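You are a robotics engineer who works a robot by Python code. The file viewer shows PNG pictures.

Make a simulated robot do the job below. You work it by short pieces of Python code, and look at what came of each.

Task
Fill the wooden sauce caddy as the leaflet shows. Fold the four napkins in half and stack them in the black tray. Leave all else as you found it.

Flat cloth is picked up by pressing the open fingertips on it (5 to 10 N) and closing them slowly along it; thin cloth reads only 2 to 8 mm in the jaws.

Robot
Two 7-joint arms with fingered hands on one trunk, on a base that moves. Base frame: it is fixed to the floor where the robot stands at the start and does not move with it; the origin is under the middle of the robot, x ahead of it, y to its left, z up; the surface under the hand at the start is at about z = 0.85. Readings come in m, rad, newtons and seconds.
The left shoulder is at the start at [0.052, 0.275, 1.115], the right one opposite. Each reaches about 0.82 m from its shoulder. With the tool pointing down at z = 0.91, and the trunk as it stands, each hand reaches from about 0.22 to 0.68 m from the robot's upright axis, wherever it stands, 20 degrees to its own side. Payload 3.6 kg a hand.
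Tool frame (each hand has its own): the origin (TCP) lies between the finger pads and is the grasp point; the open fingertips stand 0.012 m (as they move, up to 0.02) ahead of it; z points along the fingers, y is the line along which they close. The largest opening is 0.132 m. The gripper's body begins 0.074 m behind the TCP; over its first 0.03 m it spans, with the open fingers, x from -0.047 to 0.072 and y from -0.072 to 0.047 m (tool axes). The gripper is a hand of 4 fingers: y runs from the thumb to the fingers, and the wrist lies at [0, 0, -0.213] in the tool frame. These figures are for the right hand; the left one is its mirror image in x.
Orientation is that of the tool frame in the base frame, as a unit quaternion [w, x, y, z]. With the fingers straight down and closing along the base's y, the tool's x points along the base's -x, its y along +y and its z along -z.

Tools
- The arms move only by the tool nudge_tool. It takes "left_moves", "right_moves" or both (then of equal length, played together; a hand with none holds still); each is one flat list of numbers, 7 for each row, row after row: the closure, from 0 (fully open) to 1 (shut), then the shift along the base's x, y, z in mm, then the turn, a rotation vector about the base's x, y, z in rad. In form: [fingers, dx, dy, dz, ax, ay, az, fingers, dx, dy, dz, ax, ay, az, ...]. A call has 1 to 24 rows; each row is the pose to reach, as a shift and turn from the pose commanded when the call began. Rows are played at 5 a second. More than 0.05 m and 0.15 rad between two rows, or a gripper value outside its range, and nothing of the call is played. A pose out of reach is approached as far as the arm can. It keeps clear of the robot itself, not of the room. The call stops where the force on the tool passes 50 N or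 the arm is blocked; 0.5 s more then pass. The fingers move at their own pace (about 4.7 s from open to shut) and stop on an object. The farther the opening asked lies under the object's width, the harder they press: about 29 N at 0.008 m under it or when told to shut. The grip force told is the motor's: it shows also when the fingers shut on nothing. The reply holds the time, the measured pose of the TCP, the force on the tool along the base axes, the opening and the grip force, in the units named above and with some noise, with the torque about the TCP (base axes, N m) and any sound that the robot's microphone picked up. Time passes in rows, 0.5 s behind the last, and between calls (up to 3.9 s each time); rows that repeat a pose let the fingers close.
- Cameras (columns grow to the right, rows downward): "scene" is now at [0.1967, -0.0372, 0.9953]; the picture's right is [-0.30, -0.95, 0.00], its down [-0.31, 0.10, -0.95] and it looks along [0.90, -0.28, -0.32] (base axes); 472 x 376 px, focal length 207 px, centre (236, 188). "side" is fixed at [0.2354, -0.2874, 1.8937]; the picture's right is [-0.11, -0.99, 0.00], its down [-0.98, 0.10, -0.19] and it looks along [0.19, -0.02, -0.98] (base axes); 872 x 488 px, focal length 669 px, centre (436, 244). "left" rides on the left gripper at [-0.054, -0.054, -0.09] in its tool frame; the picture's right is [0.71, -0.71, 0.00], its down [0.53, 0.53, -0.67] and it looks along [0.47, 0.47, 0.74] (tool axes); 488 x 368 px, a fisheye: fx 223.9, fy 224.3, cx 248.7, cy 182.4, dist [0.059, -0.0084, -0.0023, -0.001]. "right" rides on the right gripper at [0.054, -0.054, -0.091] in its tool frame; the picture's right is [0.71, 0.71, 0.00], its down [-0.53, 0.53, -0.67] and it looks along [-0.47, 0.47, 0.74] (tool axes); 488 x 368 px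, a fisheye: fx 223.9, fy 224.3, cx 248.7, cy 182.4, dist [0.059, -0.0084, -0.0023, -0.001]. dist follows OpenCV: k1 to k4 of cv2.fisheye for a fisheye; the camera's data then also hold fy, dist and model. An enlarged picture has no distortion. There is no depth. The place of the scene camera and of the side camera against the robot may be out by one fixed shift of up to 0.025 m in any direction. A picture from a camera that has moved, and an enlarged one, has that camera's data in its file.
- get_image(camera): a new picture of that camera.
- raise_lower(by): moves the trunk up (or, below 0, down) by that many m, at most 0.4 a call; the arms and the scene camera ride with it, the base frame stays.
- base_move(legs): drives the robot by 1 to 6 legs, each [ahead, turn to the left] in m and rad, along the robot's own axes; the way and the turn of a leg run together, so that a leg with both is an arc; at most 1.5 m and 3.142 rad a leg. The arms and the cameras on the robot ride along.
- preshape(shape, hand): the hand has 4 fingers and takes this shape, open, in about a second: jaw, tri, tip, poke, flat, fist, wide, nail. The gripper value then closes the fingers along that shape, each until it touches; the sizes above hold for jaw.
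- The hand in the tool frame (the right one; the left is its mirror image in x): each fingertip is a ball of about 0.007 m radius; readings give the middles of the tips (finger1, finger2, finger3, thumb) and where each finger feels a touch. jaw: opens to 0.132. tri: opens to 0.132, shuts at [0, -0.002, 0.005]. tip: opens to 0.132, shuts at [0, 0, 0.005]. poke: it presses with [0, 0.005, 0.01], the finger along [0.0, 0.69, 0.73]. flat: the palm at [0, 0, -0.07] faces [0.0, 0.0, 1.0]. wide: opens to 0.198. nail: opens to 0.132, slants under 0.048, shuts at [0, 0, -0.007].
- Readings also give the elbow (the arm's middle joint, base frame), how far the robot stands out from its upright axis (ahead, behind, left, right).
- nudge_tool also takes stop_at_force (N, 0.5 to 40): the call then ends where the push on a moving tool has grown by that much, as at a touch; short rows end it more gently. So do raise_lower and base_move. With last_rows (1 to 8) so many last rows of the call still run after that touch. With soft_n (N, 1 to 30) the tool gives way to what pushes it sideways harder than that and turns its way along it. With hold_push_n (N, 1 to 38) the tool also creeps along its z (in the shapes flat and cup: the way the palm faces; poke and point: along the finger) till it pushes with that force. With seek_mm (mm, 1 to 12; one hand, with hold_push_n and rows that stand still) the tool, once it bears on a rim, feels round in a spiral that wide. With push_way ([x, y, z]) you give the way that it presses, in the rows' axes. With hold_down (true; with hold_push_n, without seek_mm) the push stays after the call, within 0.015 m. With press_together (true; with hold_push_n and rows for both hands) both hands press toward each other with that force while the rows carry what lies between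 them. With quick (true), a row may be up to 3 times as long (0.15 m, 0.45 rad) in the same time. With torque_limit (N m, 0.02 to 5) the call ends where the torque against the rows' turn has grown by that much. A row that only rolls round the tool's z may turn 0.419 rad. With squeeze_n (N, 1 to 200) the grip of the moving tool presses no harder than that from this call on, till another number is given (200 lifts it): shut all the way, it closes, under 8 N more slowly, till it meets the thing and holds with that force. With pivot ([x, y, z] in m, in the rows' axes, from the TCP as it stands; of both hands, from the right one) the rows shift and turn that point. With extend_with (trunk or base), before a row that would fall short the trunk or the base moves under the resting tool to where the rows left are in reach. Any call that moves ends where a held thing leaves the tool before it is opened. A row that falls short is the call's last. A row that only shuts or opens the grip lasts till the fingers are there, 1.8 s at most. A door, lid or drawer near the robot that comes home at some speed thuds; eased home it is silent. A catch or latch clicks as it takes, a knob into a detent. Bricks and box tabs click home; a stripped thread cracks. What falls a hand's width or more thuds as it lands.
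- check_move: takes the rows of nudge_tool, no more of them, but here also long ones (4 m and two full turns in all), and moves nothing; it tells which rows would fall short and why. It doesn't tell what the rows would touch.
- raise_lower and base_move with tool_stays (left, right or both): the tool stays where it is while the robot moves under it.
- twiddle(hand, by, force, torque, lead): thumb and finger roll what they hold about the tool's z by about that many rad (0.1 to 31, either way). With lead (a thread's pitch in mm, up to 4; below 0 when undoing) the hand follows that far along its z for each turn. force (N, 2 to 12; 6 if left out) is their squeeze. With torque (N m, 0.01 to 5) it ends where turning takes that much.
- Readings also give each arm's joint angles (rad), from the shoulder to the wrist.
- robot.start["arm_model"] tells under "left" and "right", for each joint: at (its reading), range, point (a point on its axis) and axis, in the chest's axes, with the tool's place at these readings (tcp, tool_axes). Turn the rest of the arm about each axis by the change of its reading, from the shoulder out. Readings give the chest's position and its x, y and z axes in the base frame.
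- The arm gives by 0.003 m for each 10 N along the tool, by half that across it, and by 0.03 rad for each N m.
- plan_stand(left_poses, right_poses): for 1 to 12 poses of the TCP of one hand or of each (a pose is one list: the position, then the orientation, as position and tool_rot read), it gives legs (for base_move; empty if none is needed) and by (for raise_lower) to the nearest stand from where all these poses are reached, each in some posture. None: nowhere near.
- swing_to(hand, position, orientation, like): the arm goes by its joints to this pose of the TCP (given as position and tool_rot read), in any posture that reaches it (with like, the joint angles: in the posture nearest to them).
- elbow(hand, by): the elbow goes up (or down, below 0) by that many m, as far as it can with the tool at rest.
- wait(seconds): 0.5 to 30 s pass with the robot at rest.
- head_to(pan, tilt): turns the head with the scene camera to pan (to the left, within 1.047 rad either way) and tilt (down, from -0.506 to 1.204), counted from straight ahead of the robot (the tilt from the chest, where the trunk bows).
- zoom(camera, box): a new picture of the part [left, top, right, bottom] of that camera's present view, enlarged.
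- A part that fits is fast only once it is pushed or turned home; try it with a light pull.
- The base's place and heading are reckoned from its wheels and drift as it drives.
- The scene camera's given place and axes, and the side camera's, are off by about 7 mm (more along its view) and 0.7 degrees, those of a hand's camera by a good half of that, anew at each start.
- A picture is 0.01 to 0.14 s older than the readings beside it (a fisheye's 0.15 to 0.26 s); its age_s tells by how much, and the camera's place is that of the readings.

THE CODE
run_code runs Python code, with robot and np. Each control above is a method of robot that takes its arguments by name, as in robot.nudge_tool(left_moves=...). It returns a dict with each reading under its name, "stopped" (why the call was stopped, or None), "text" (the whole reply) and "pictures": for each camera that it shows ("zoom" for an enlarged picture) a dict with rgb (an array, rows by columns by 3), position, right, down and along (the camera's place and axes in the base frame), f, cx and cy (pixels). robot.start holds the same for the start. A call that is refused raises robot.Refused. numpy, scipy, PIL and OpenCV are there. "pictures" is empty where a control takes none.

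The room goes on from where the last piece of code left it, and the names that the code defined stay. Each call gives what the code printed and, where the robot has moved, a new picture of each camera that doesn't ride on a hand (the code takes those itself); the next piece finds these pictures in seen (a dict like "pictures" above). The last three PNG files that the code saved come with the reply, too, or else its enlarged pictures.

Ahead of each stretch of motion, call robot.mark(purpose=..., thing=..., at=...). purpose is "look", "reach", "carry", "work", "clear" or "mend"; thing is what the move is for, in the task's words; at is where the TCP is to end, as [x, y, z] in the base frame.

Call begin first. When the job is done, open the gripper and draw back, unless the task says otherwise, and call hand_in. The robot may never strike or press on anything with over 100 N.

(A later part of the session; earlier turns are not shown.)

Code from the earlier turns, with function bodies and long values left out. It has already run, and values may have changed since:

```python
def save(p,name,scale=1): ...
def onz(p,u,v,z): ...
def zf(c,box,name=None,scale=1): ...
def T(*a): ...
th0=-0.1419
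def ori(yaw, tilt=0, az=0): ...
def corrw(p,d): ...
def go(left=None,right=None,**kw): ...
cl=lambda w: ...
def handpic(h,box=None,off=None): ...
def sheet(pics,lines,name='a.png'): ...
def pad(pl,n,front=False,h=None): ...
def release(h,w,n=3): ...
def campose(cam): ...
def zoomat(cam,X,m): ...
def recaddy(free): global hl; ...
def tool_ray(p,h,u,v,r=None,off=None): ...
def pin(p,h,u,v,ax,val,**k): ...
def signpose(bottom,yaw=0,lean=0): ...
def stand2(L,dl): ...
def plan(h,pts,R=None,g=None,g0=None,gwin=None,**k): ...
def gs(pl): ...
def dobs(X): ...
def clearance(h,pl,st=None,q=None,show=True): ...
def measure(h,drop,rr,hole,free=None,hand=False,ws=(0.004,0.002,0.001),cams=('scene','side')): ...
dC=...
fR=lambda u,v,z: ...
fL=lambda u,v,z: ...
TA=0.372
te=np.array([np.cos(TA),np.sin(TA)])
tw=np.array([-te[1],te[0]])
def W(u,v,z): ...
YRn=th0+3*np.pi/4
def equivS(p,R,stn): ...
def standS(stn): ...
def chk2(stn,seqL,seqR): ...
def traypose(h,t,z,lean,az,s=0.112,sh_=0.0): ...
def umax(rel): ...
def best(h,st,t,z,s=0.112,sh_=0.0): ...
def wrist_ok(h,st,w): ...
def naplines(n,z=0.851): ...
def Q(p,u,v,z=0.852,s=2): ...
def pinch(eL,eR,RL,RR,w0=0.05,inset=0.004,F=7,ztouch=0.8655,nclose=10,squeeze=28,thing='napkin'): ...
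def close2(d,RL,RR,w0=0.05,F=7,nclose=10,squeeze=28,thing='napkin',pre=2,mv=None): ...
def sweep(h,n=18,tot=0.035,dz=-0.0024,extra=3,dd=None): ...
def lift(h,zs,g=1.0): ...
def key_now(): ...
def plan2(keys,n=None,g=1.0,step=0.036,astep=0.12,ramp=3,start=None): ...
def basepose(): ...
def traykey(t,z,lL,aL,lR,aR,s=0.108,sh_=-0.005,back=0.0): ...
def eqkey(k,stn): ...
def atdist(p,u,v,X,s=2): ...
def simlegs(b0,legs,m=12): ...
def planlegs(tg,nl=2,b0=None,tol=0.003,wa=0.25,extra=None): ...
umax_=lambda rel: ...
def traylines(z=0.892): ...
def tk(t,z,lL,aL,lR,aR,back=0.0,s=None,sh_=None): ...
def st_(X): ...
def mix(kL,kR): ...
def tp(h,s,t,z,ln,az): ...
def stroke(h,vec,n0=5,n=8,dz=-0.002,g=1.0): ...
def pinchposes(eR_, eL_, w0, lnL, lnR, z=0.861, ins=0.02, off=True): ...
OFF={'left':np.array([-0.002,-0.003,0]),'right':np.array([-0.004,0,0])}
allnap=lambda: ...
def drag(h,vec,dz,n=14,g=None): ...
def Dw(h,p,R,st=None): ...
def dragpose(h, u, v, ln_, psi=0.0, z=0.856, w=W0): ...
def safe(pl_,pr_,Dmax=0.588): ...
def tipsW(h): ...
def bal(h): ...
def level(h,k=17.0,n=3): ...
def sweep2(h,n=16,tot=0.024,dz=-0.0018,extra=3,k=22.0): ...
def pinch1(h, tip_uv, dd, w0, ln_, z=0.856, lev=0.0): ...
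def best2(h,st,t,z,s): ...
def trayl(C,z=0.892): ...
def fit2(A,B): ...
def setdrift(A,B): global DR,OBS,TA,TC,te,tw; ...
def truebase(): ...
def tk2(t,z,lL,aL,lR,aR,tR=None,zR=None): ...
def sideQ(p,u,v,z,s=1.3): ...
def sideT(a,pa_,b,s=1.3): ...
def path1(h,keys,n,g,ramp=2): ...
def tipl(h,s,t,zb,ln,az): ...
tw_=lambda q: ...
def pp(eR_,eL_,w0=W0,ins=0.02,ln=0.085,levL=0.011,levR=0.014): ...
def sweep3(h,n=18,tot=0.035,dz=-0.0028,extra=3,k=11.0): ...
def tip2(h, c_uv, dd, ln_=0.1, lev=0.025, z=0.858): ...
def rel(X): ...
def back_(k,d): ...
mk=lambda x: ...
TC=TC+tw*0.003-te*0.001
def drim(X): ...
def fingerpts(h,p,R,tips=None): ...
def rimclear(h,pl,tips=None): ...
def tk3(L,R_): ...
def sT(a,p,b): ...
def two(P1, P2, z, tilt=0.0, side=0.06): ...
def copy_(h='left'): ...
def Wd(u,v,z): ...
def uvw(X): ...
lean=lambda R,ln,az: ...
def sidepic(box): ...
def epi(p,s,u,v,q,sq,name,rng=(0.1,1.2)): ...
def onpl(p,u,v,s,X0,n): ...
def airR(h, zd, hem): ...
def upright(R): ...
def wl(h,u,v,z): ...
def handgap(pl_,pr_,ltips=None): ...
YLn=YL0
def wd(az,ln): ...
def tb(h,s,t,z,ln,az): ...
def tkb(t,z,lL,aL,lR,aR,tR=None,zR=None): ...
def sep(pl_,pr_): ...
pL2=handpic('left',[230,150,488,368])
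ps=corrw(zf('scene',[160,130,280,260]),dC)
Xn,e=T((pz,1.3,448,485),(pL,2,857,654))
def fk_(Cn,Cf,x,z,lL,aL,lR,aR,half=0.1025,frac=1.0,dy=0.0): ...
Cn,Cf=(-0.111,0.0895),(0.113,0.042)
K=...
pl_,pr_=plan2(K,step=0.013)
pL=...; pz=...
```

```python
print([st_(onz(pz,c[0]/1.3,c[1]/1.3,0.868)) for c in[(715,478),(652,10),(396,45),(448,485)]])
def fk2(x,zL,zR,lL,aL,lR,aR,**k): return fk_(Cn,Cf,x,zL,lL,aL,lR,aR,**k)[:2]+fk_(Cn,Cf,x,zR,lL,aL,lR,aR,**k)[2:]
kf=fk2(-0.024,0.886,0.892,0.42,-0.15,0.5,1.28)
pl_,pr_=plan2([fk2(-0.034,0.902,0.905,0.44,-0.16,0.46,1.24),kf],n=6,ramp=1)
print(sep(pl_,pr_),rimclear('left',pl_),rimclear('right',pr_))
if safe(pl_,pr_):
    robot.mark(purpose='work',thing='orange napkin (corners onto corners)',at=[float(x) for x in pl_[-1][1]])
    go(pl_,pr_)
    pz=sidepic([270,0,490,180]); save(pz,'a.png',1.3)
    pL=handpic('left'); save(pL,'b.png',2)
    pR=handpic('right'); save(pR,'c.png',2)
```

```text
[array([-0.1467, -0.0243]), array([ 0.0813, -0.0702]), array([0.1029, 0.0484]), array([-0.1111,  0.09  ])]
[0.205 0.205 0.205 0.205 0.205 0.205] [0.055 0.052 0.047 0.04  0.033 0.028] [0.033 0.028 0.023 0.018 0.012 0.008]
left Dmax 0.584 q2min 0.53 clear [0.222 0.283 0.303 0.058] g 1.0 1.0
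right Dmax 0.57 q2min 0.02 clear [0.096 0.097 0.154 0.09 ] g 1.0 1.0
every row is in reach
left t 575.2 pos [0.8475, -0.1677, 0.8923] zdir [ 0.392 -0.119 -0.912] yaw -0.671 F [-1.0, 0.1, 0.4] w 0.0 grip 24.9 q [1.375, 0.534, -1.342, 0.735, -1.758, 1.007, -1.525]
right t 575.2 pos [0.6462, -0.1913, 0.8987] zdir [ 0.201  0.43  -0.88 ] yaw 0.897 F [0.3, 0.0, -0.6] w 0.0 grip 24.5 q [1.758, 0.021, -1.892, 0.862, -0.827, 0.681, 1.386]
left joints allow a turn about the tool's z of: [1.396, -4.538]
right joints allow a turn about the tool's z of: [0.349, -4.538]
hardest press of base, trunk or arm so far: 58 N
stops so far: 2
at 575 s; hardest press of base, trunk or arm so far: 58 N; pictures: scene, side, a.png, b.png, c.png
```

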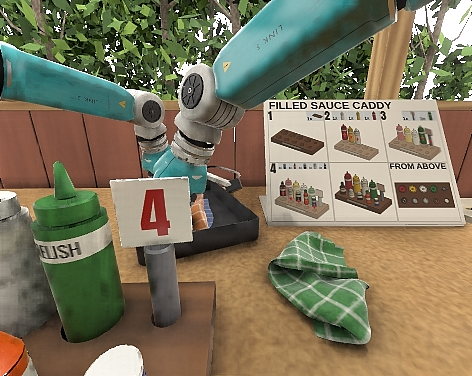

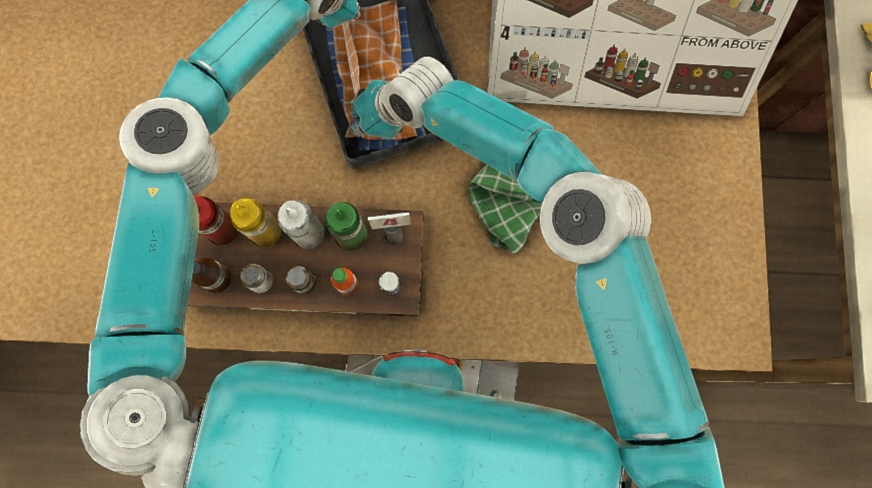

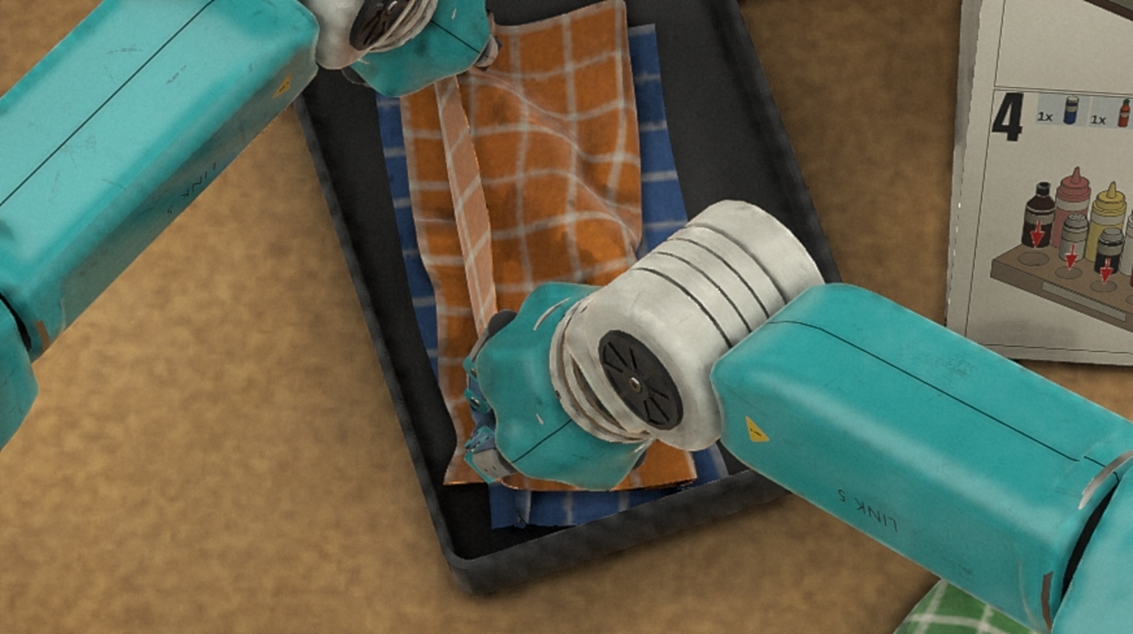

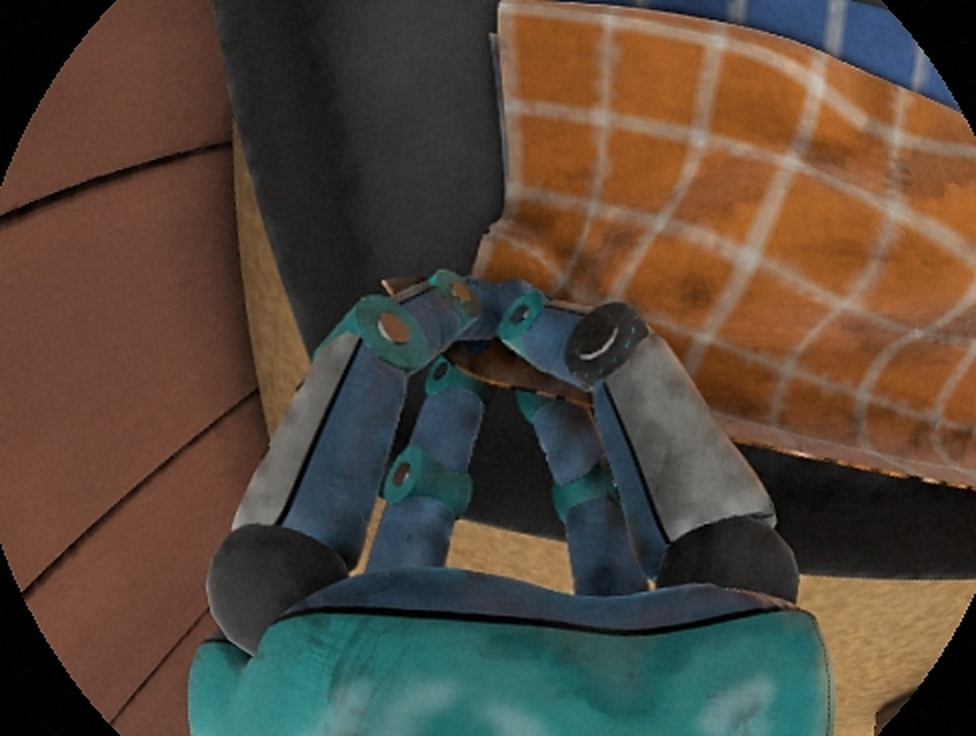

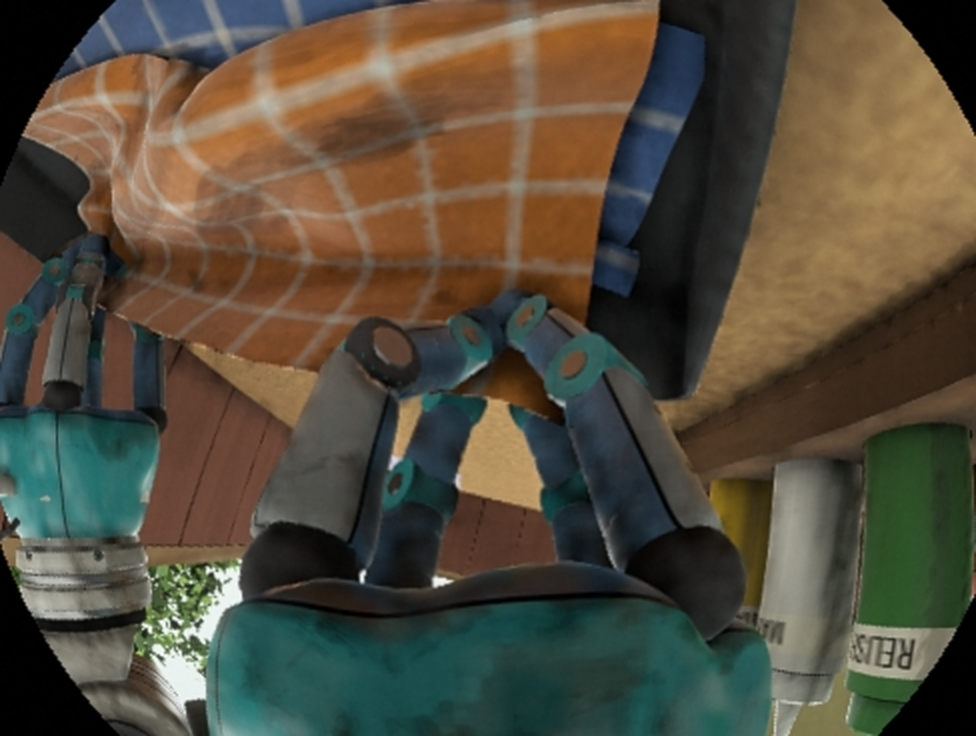

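```python
g=cl(0.026)
a=fk2(-0.032,0.885,0.891,0.42,-0.15,0.47,1.26)
pl_,pr_=plan2([a],n=2,ramp=1)
pl_+=[(g,a[0],a[1])]*3; pr_+=[(g,a[2],a[3])]*3
l2,r2=plan2([fk2(-0.024,0.90,0.905,0.42,-0.15,0.5,1.28),fk2(-0.02,0.935,0.94,0.42,-0.15,0.52,1.28),fk2(-0.035,1.0,1.0,0.42,-0.15,0.46,1.25)],g=g,start=a,n=8,ramp=2)
pl_+=l2; pr_+=r2
print(rimclear('right',pr_))
if safe(pl_,pr_):
    robot.mark(purpose='clear',thing='orange napkin',at=[float(x) for x in pl_[-1][1]])
    go(pl_,pr_)
    pz=sidepic([270,0,490,180]); save(pz,'a.png',1.3)
    pL=handpic('left'); save(pL,'b.png',2)
    pR=handpic('right'); save(pR,'c.png',2)
```

```text
[0.008 0.008 0.008 0.008 0.008 0.013 0.025 0.037 0.052 0.068 0.085 0.099 0.105]
left Dmax 0.587 q2min 0.49 clear [0.223 0.282 0.303 0.057] g 1.0 0.8
right Dmax 0.57 q2min 0.02 clear [0.096 0.096 0.153 0.092] g 1.0 0.8
every row is in reach
left t 579.1 pos [0.8482, -0.1791, 1.0063] zdir [ 0.382 -0.118 -0.917] yaw -0.674 F [-0.5, 0.2, 0.4] w 0.0269 grip 0.0 q [1.55, 0.585, -1.304, 0.764, -1.691, 1.203, -1.536]
right t 579.1 pos [0.6467, -0.2019, 1.0062] zdir [ 0.195  0.401 -0.895] yaw 0.89 F [-0.2, 0.3, -0.6] w 0.0258 grip 0.1 q [1.95, 0.14, -1.824, 0.951, -0.777, 0.84, 1.433]
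left joints allow a turn about the tool's z of: [1.396, -4.538]
right joints allow a turn about the tool's z of: [0.524, -4.538]
hardest press of base, trunk or arm so far: 58 N
stops so far: 2
at 579 s; hardest press of base, trunk or arm so far: 58 N; pictures: scene, side, a.png, b.png, c.png
```

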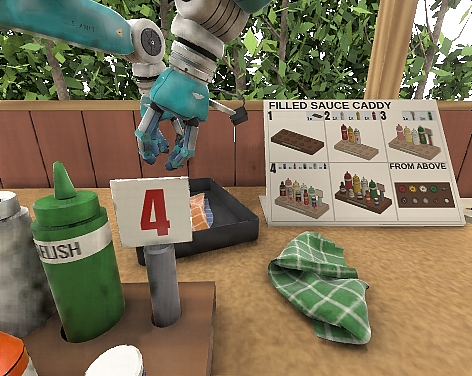

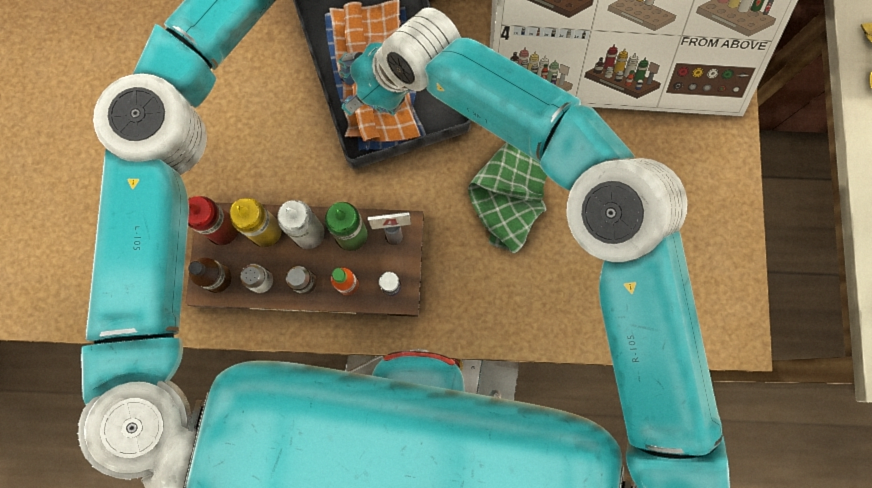

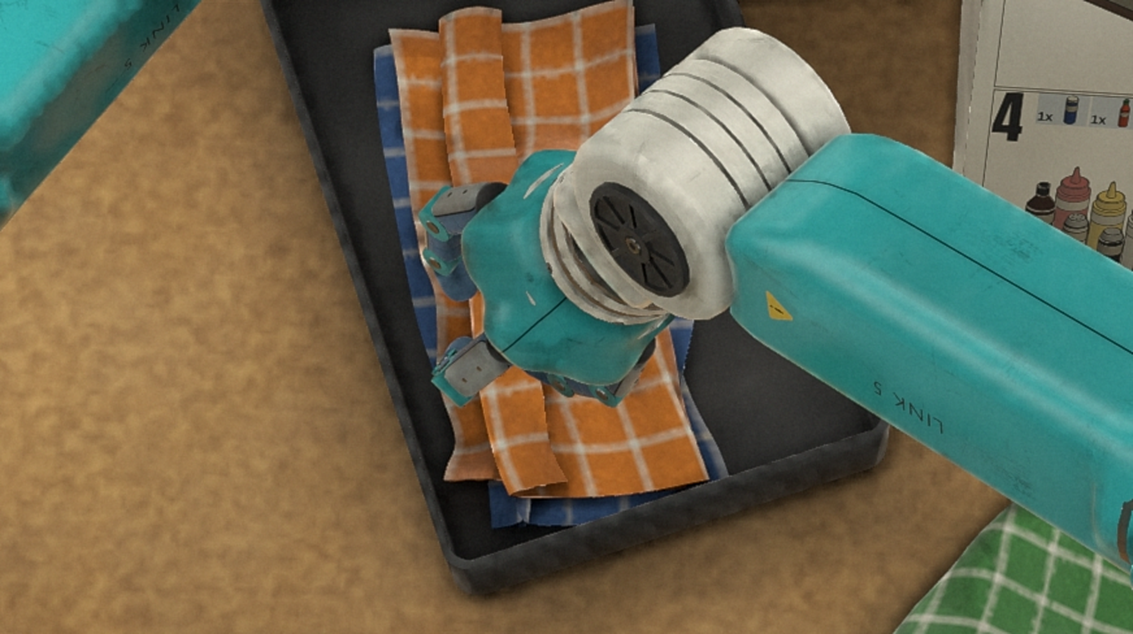

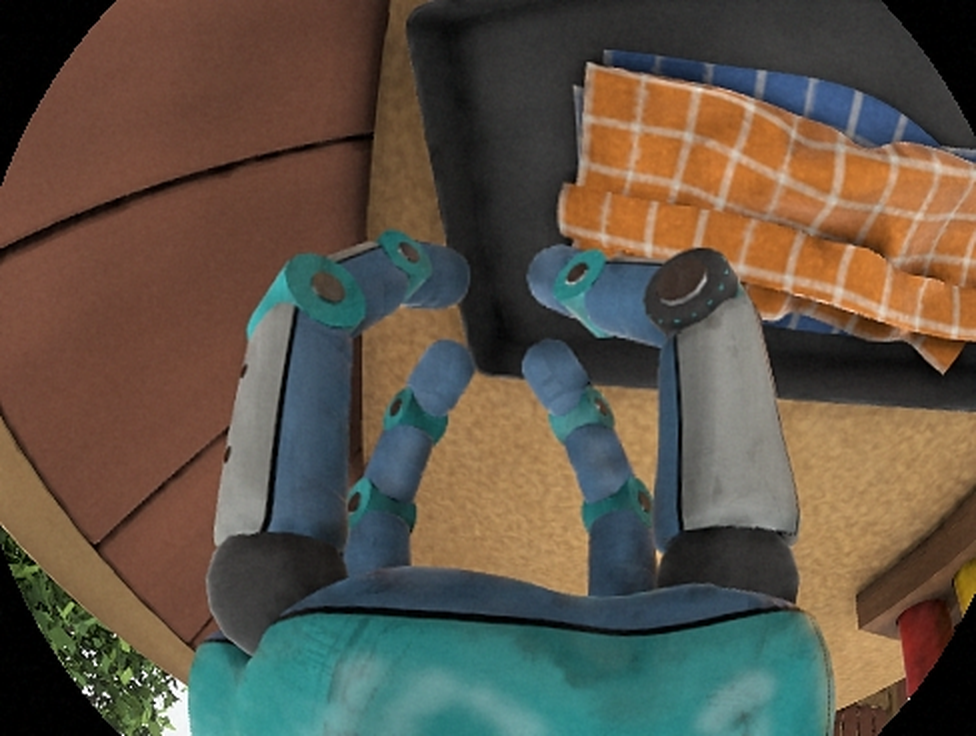

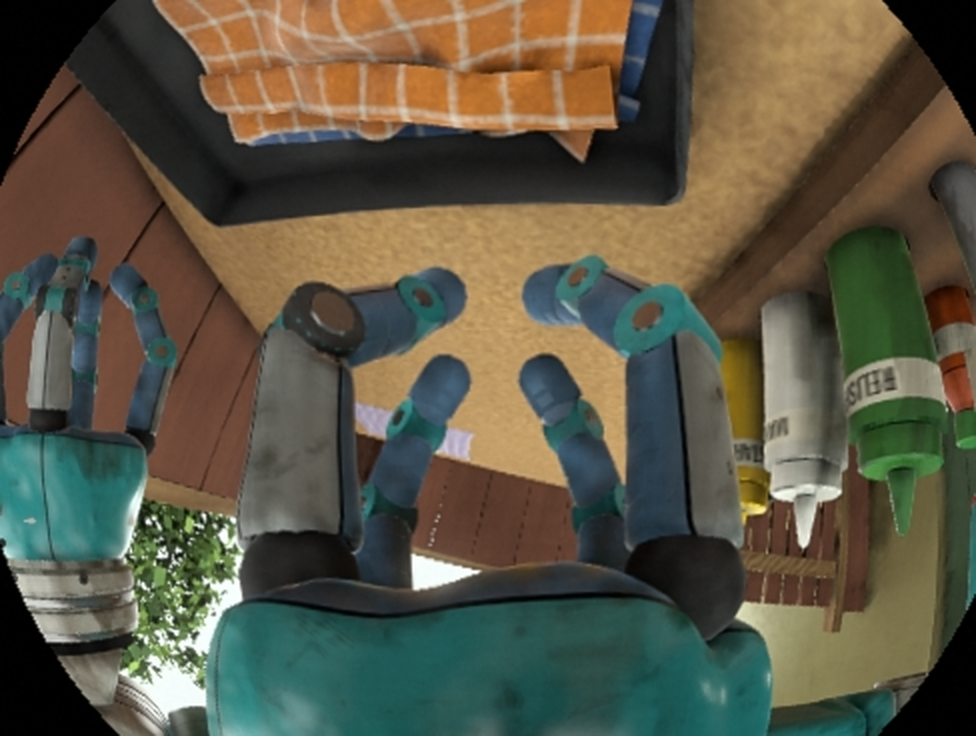

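```python
pL2=handpic('left',[260,10,488,200]); save(pL2,'a.png',2)
pR2=handpic('right',[70,0,350,110]); save(pR2,'b.png',2)
ps=corrw(zf('scene',[180,175,240,245]),dC); save(ps,'c.png',2)
```

```text
at 579 s; hardest press of base, trunk or arm so far: 58 N; pictures: a.png, b.png, c.png
```

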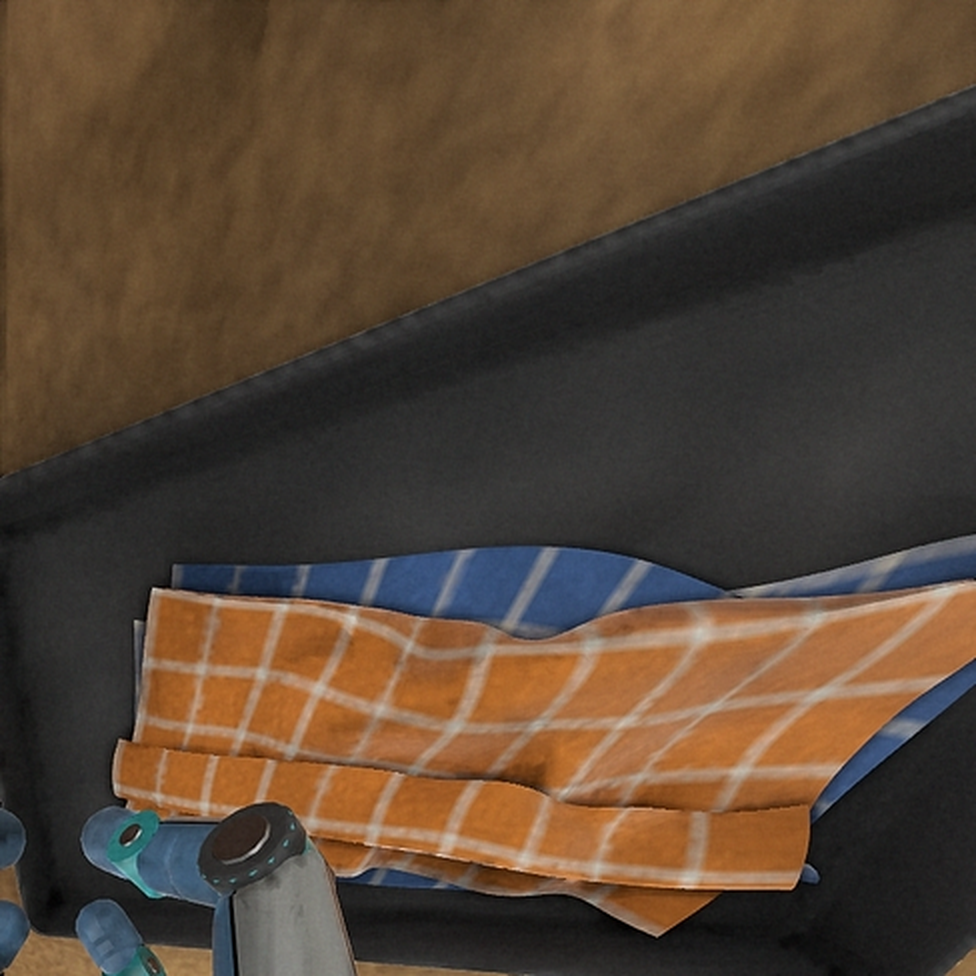

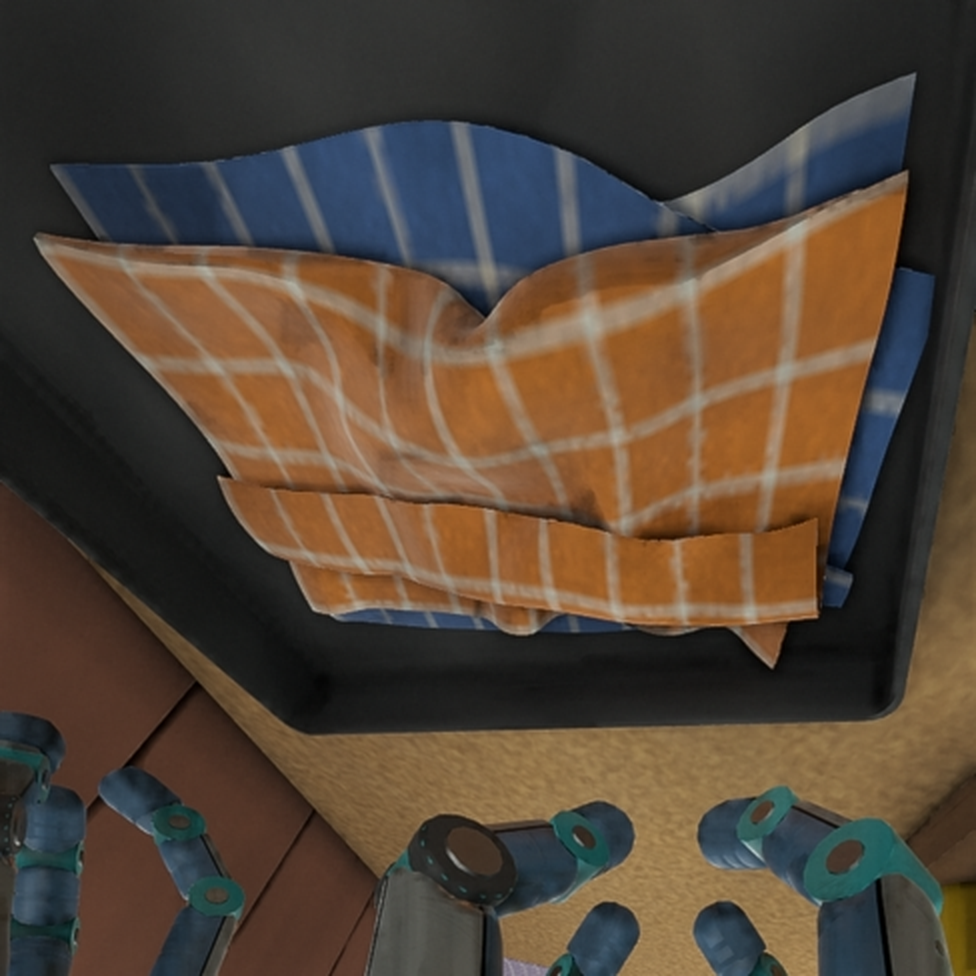

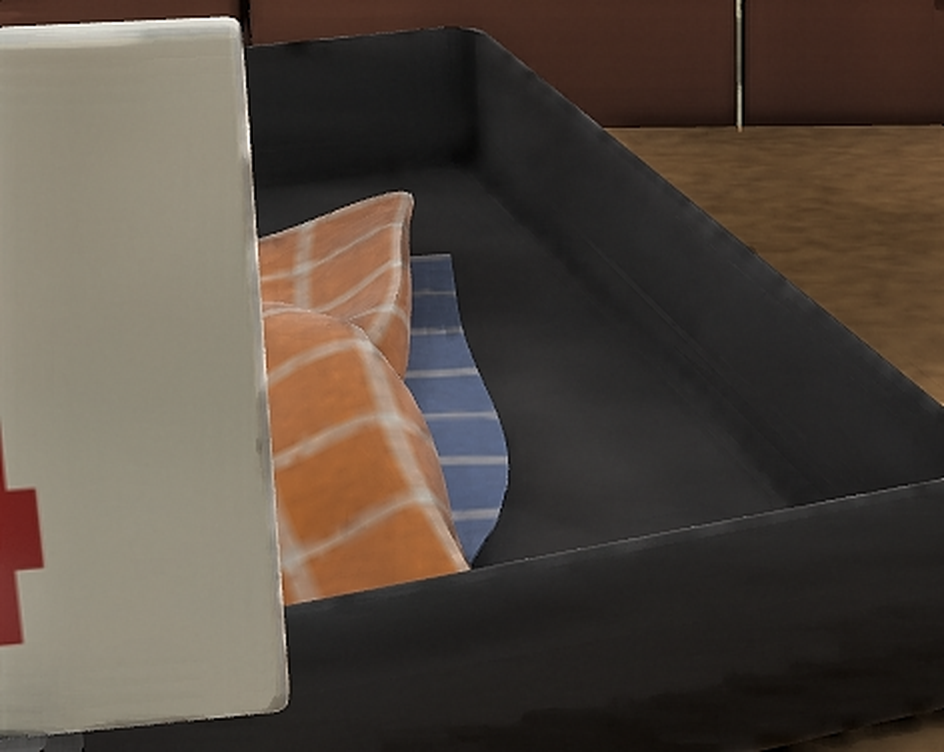

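```python
E=[((118,739),(218,477)),((166,749),(273,488)),((215,755),(325,491)),((272,760),(378,496)),((335,765),(430,502)),((400,772),(492,510)),((470,782),(545,519)),((553,797),(612,531)),((630,808),(678,541)),((700,812),(746,533)),((810,806),(817,518)),
   ((115,795),(272,556)),((795,888),(818,617)),((372,842),(495,598)),((525,866),(616,615)),((692,884),(748,620)),((657,937),(773,667)),((152,589),(34,236)),((173,565),(51,165)),((150,664),(135,360)),((205,668),(218,368)),((822,692),(783,375))]
for a,b in E:
    X,e=T((pL2,2,*a),(pR2,2,*b)); print(a,st_(X),X[2].round(4),e)
for c,z in [((500,9),0.872),((566,483),0.877),((440,17),0.872),((510,493),0.877),((389,29),0.864),((445,480),0.868)]: print(c,st_(onz(pz,c[0]/1.3,c[1]/1.3,z)))
```

```text
(118, 739) [ 0.1107 -0.0032] 0.8542 [2.9 2.9]
(166, 749) [0.0856 0.004 ] 0.856 [2.6 2.6]
(215, 755) [0.0618 0.009 ] 0.856 [2.2 2.2]
(272, 760) [0.0361 0.0131] 0.8592 [2.1 2.1]
(335, 765) [0.0108 0.0166] 0.8642 [2. 2.]
(400, 772) [-0.0135  0.0219] 0.8652 [2.3 2.3]
(470, 782) [-0.036  0.026] 0.8704 [1.7 1.7]
(553, 797) [-0.0608  0.0321] 0.8737 [1.1 1.1]
(630, 808) [-0.083   0.0379] 0.8738 [1.4 1.4]
(700, 812) [-0.1047  0.0421] 0.8678 [1. 1.]
(810, 806) [-0.1279  0.0405] 0.8693 [0.7 0.7]
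(115, 795) [0.1143 0.0255] 0.8569 [2.8 2.8]
(795, 888) [-0.1292  0.0663] 0.8795 [0.8 0.8]
(372, 842) [-0.0053  0.0467] 0.8781 [0.8 0.8]
(525, 866) [-0.0561  0.0562] 0.8827 [0.6 0.6]
(692, 884) [-0.1048  0.0648] 0.8799 [0.7 0.7]
(657, 937) [-0.1105  0.0928] 0.8705 [0.4 0.4]
(152, 589) [ 0.0875 -0.0624] 0.8669 [2.5 2.5]
(173, 565) [ 0.0808 -0.0704] 0.8516 [2.9 2.9]
(150, 664) [ 0.0902 -0.0361] 0.865 [1.6 1.6]
(205, 668) [ 0.0665 -0.0291] 0.859 [3. 3.]
(822, 692) [-0.1184  0.0061] 0.8646 [1.7 1.7]
(500, 9) [ 0.1024 -0.0028]
(566, 483) [-0.1308  0.04  ]
(440, 17) [0.1075 0.0249]
(510, 493) [-0.1272  0.0649]
(389, 29) [0.1143 0.049 ]
(445, 480) [-0.1084  0.0906]
at 579 s; hardest press of base, trunk or arm so far: 58 N; pictures: none, as the robot has not moved
```

```python
def balls(h,w):
    r_=w/2+0.007; sx=1 if h=='right' else -1
    return np.array([[sx*r_,0,.005],[0,r_,.005],[-sx*r_,0,.005],[0,-r_,.005]])
def oneball(h,s,t,zb,w,ln,az,dyaw=-0.2):
    R=ori((YLn if h=='left' else YRn)+TA-np.pi/2+dyaw,ln,th0+az); Bs=R.apply(balls(h,w)); k=np.argmin(Bs[:,2])
    c_=TC+te*s+tw*t; return W(c_[0],c_[1],zb+0.007)-Bs[k]-OFF[h],R
wL,wR=0.06,0.075
LA=(0.66,-0.2); RA=(0.8,1.2)
def pair(dL,dR,zL,zR): return oneball('left',0.086+dL*0.26,0.009+dL,zL,wL,*LA)+oneball('right',-0.107+dR*0.1,0.048+dR,zR,wR,*RA)
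k0=pair(0,0,0.868,0.875); k1=pair(0.031,0.031,0.862,0.868)
for k in(k0,k1):
    for h,p,R,w in(('left',k[0],k[1],wL),('right',k[2],k[3],wR)):
        Bs=p+OFF[h]+R.apply(balls(h,w)); print(h,[(tuple(st_(b).round(3)),round(b[2]-0.007,3)) for b in Bs],Dw(h,p,R),rimclear(h,[(1,p,R)],balls(h,w)))
pl_,pr_=plan2([pair(0,0,0.92,0.925),k0],n=11,ramp=3)
pl_=[(cl(wL),)+x[1:] for x in pl_]; pr_=[(cl(wR),)+x[1:] for x in pr_]
print(handgap(pl_,pr_))
safe(pl_+[(cl(wL),k1[0],k1[1])],pr_+[(cl(wR),k1[2],k1[3])])
```

```text
left [((np.float64(0.115), np.float64(-0.044)), np.float64(0.911)), ((np.float64(0.129), np.float64(0.004)), np.float64(0.897)), ((np.float64(0.086), np.float64(0.009)), np.float64(0.868)), ((np.float64(0.072), np.float64(-0.04)), np.float64(0.881))] 0.5692357917472549 [0.021]
right [((np.float64(-0.107), np.float64(0.048)), np.float64(0.875)), ((np.float64(-0.106), np.float64(0.099)), np.float64(0.912)), ((np.float64(-0.052), np.float64(0.079)), np.float64(0.938)), ((np.float64(-0.053), np.float64(0.028)), np.float64(0.901))] 0.5533393364997494 [0.02]
left [((np.float64(0.123), np.float64(-0.013)), np.float64(0.905)), ((np.float64(0.137), np.float64(0.036)), np.float64(0.891)), ((np.float64(0.094), np.float64(0.04)), np.float64(0.862)), ((np.float64(0.08), np.float64(-0.009)), np.float64(0.875))] 0.5602805162927081 [0.011]
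right [((np.float64(-0.104), np.float64(0.079)), np.float64(0.868)), ((np.float64(-0.103), np.float64(0.13)), np.float64(0.905)), ((np.float64(-0.049), np.float64(0.11)), np.float64(0.931)), ((np.float64(-0.05), np.float64(0.059)), np.float64(0.894))] 0.5615224091332921 [0.009]
[0.082 0.08  0.076 0.069 0.061 0.053 0.048 0.047 0.047 0.047 0.047]
left Dmax 0.578 q2min 0.56 clear [0.189 0.288 0.293 0.053] g 0.55 0.55
right Dmax 0.562 q2min 0.05 clear [0.074 0.101 0.159 0.069] g 0.43 0.43
every row is in reach
at 579 s; hardest press of base, trunk or arm so far: 58 N; pictures: scene, side
```

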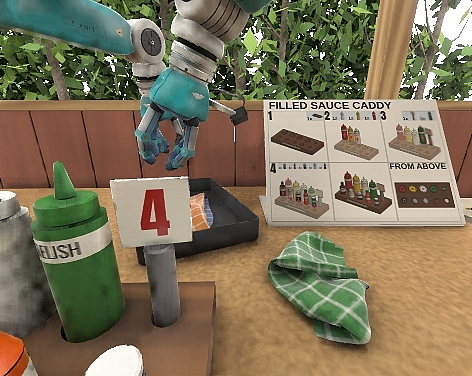

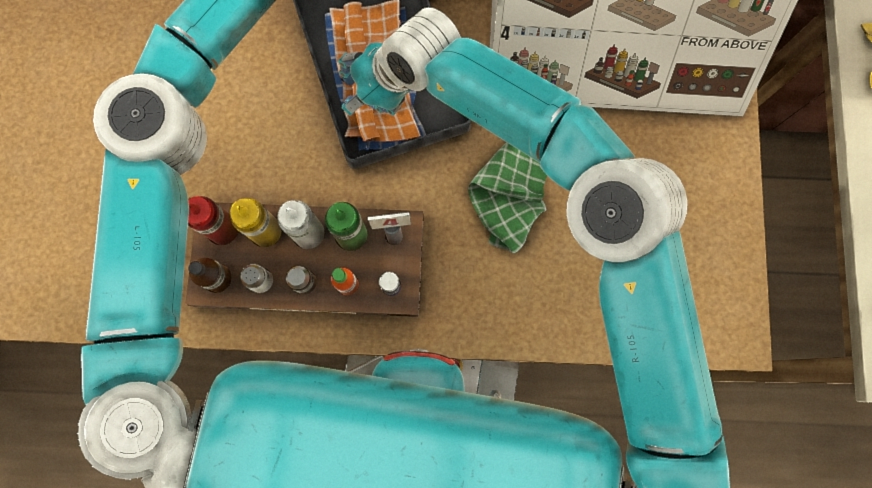

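```python
def camrim(h,p,R):
    sx=1 if h=='right' else -1; X=p+OFF[h]+R.apply([.062*sx,-.062,-.098]); return st_(X),X[2].round(3),round(drim(X)-0.025,3)
print(camrim('left',*k1[:2]),camrim('right',*k1[2:]),camrim('right',*k0[2:]))
if camrim('right',*k1[2:])[2]>0.008:
    robot.mark(purpose='mend',thing='orange napkin (turned-over hem)',at=[float(x) for x in k0[0]])
    go(pl_,pr_)
    pL=handpic('left'); save(pL,'b.png',2)
    pR=handpic('right'); save(pR,'c.png',2)
    pz=sidepic([270,0,490,180]); save(pz,'a.png',1.3)
```

```text
(array([ 0.034 , -0.0307]), np.float64(0.994), np.float64(0.098)) (array([-0.1311, -0.0277]), np.float64(0.926), np.float64(0.019)) (array([-0.1342, -0.0587]), np.float64(0.933), np.float64(0.023))
left t 581.8 pos [0.8623, -0.2042, 0.9003] zdir [ 0.582 -0.199 -0.789] yaw -0.623 F [-0.7, 0.0, 0.1] w 0.0602 grip 0.0 q [1.36, 0.56, -1.398, 0.901, -1.99, 0.784, -1.234]
right t 581.8 pos [0.6694, -0.1844, 0.9171] zdir [ 0.353  0.622 -0.699] yaw 0.926 F [-0.3, 0.1, -0.6] w 0.0749 grip 0.0 q [1.676, 0.143, -1.82, 1.021, -0.881, 0.349, 1.312]
left joints allow a turn about the tool's z of: [1.745, -4.712]
right joints allow a turn about the tool's z of: [2.443, -4.538]
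hardest press of base, trunk or arm so far: 58 N
stops so far: 2
at 582 s; hardest press of base, trunk or arm so far: 58 N; pictures: scene, side, b.png, c.png, a.png
```

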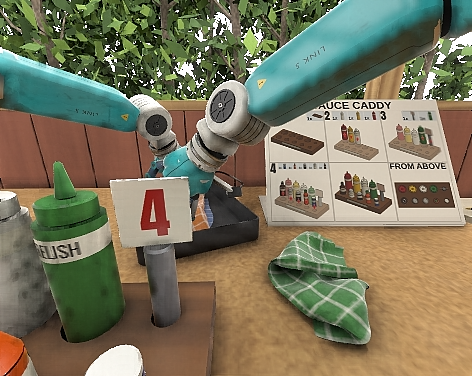

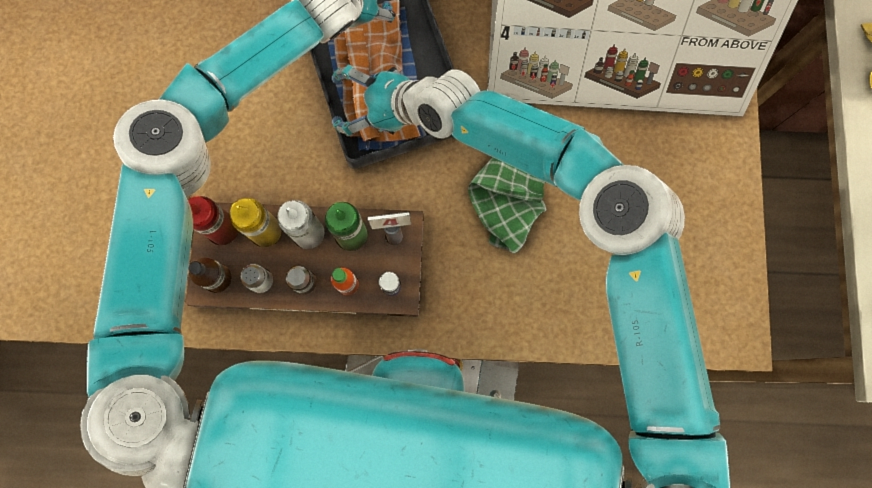

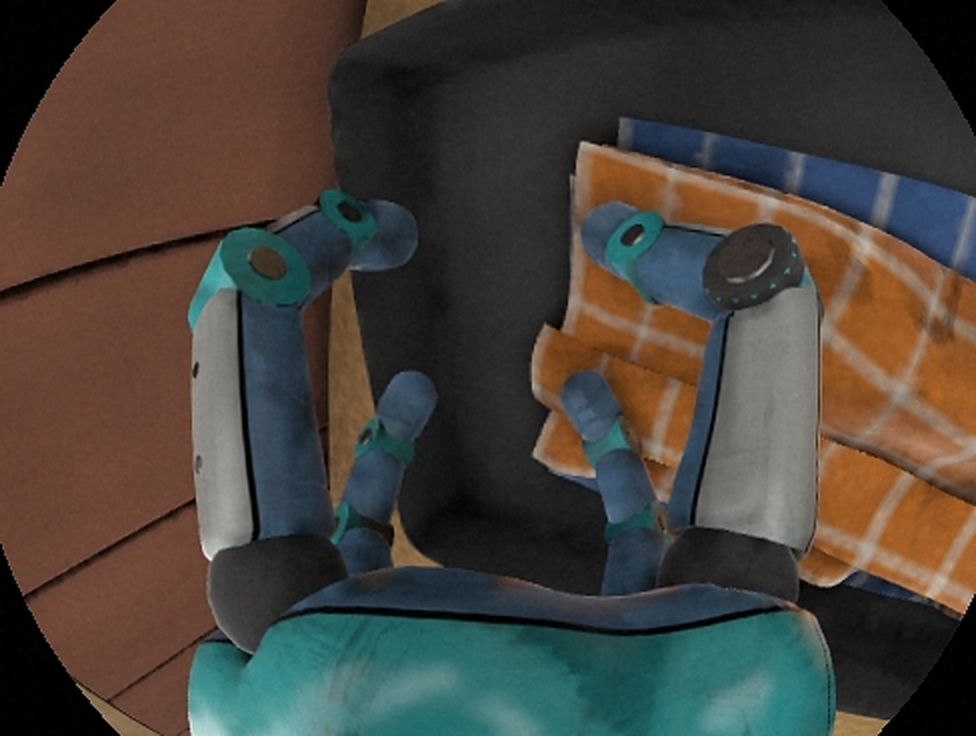

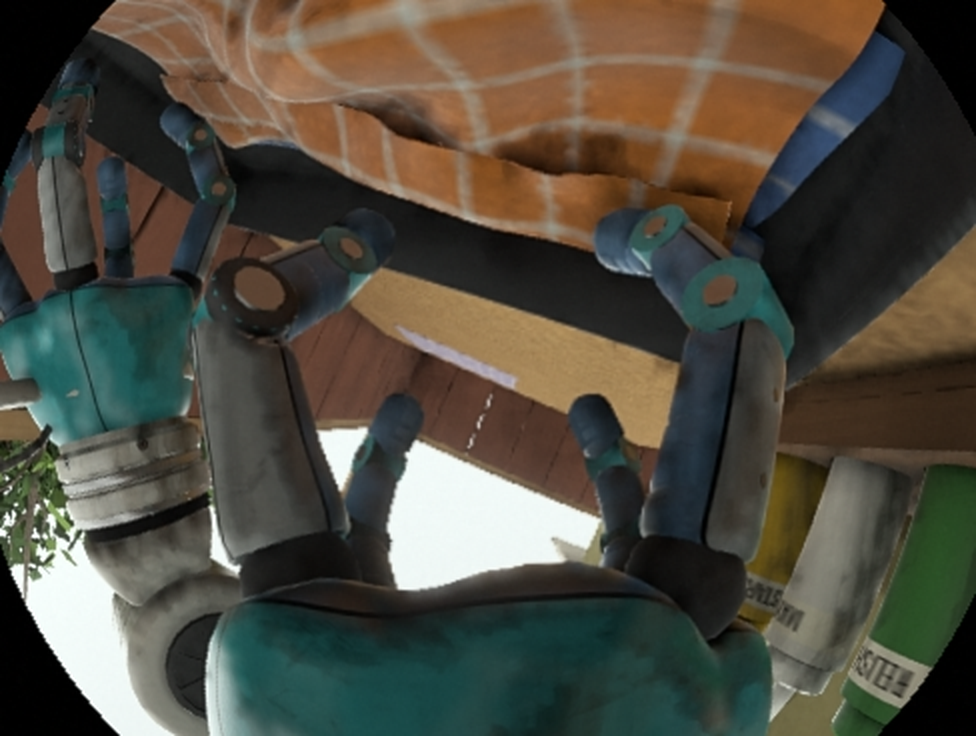

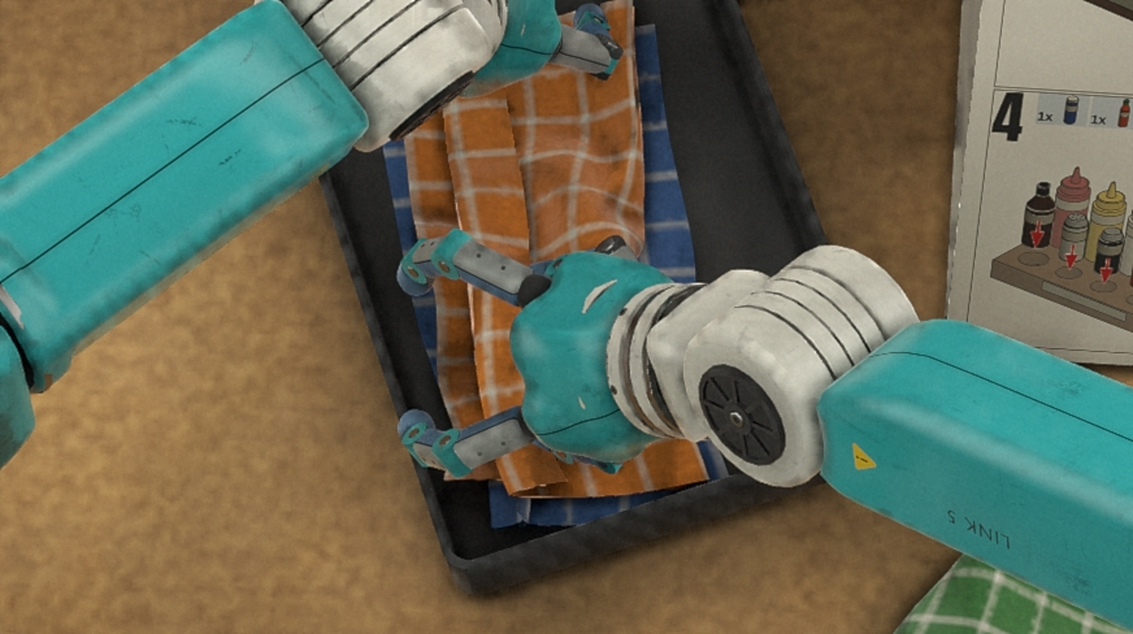

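```python
k=pair(-0.003,-0.002,0.865,0.871)
go([(cl(wL),k[0],k[1])]*8,[(cl(wR),k[2],k[3])]*8,hold_push_n=1.5,push_way=[0,0,-1])
for h in('left','right'):
    b=tipsW(h); j=np.argmin(b[:,2]); print(h,st_(b[j]),round(b[j,2]-0.007,4))
pL=handpic('left',[230,60,430,270]); save(pL,'b.png',2)
pR=handpic('right',[150,0,420,170]); save(pR,'c.png',2)
```

```text
left t 583.7 pos [0.8618, -0.2068, 0.8934] zdir [ 0.579 -0.207 -0.789] yaw -0.623 F [-0.8, -0.2, 0.8] w 0.0602 grip 0.0 q [1.349, 0.546, -1.396, 0.878, -1.988, 0.768, -1.239]
right t 583.7 pos [0.6698, -0.1863, 0.9046] zdir [ 0.351  0.625 -0.697] yaw 0.933 F [-0.2, 0.4, -0.7] w 0.0749 grip 0.1 q [1.642, 0.134, -1.812, 1.0, -0.887, 0.347, 1.279]
left joints allow a turn about the tool's z of: [1.745, -4.712]
right joints allow a turn about the tool's z of: [2.443, -4.363]
hardest press of base, trunk or arm so far: 58 N
stops so far: 2
left [0.0839 0.0061] 0.8603
right [-0.1077  0.0461] 0.8635
at 584 s; hardest press of base, trunk or arm so far: 58 N; pictures: scene, side, b.png, c.png
```

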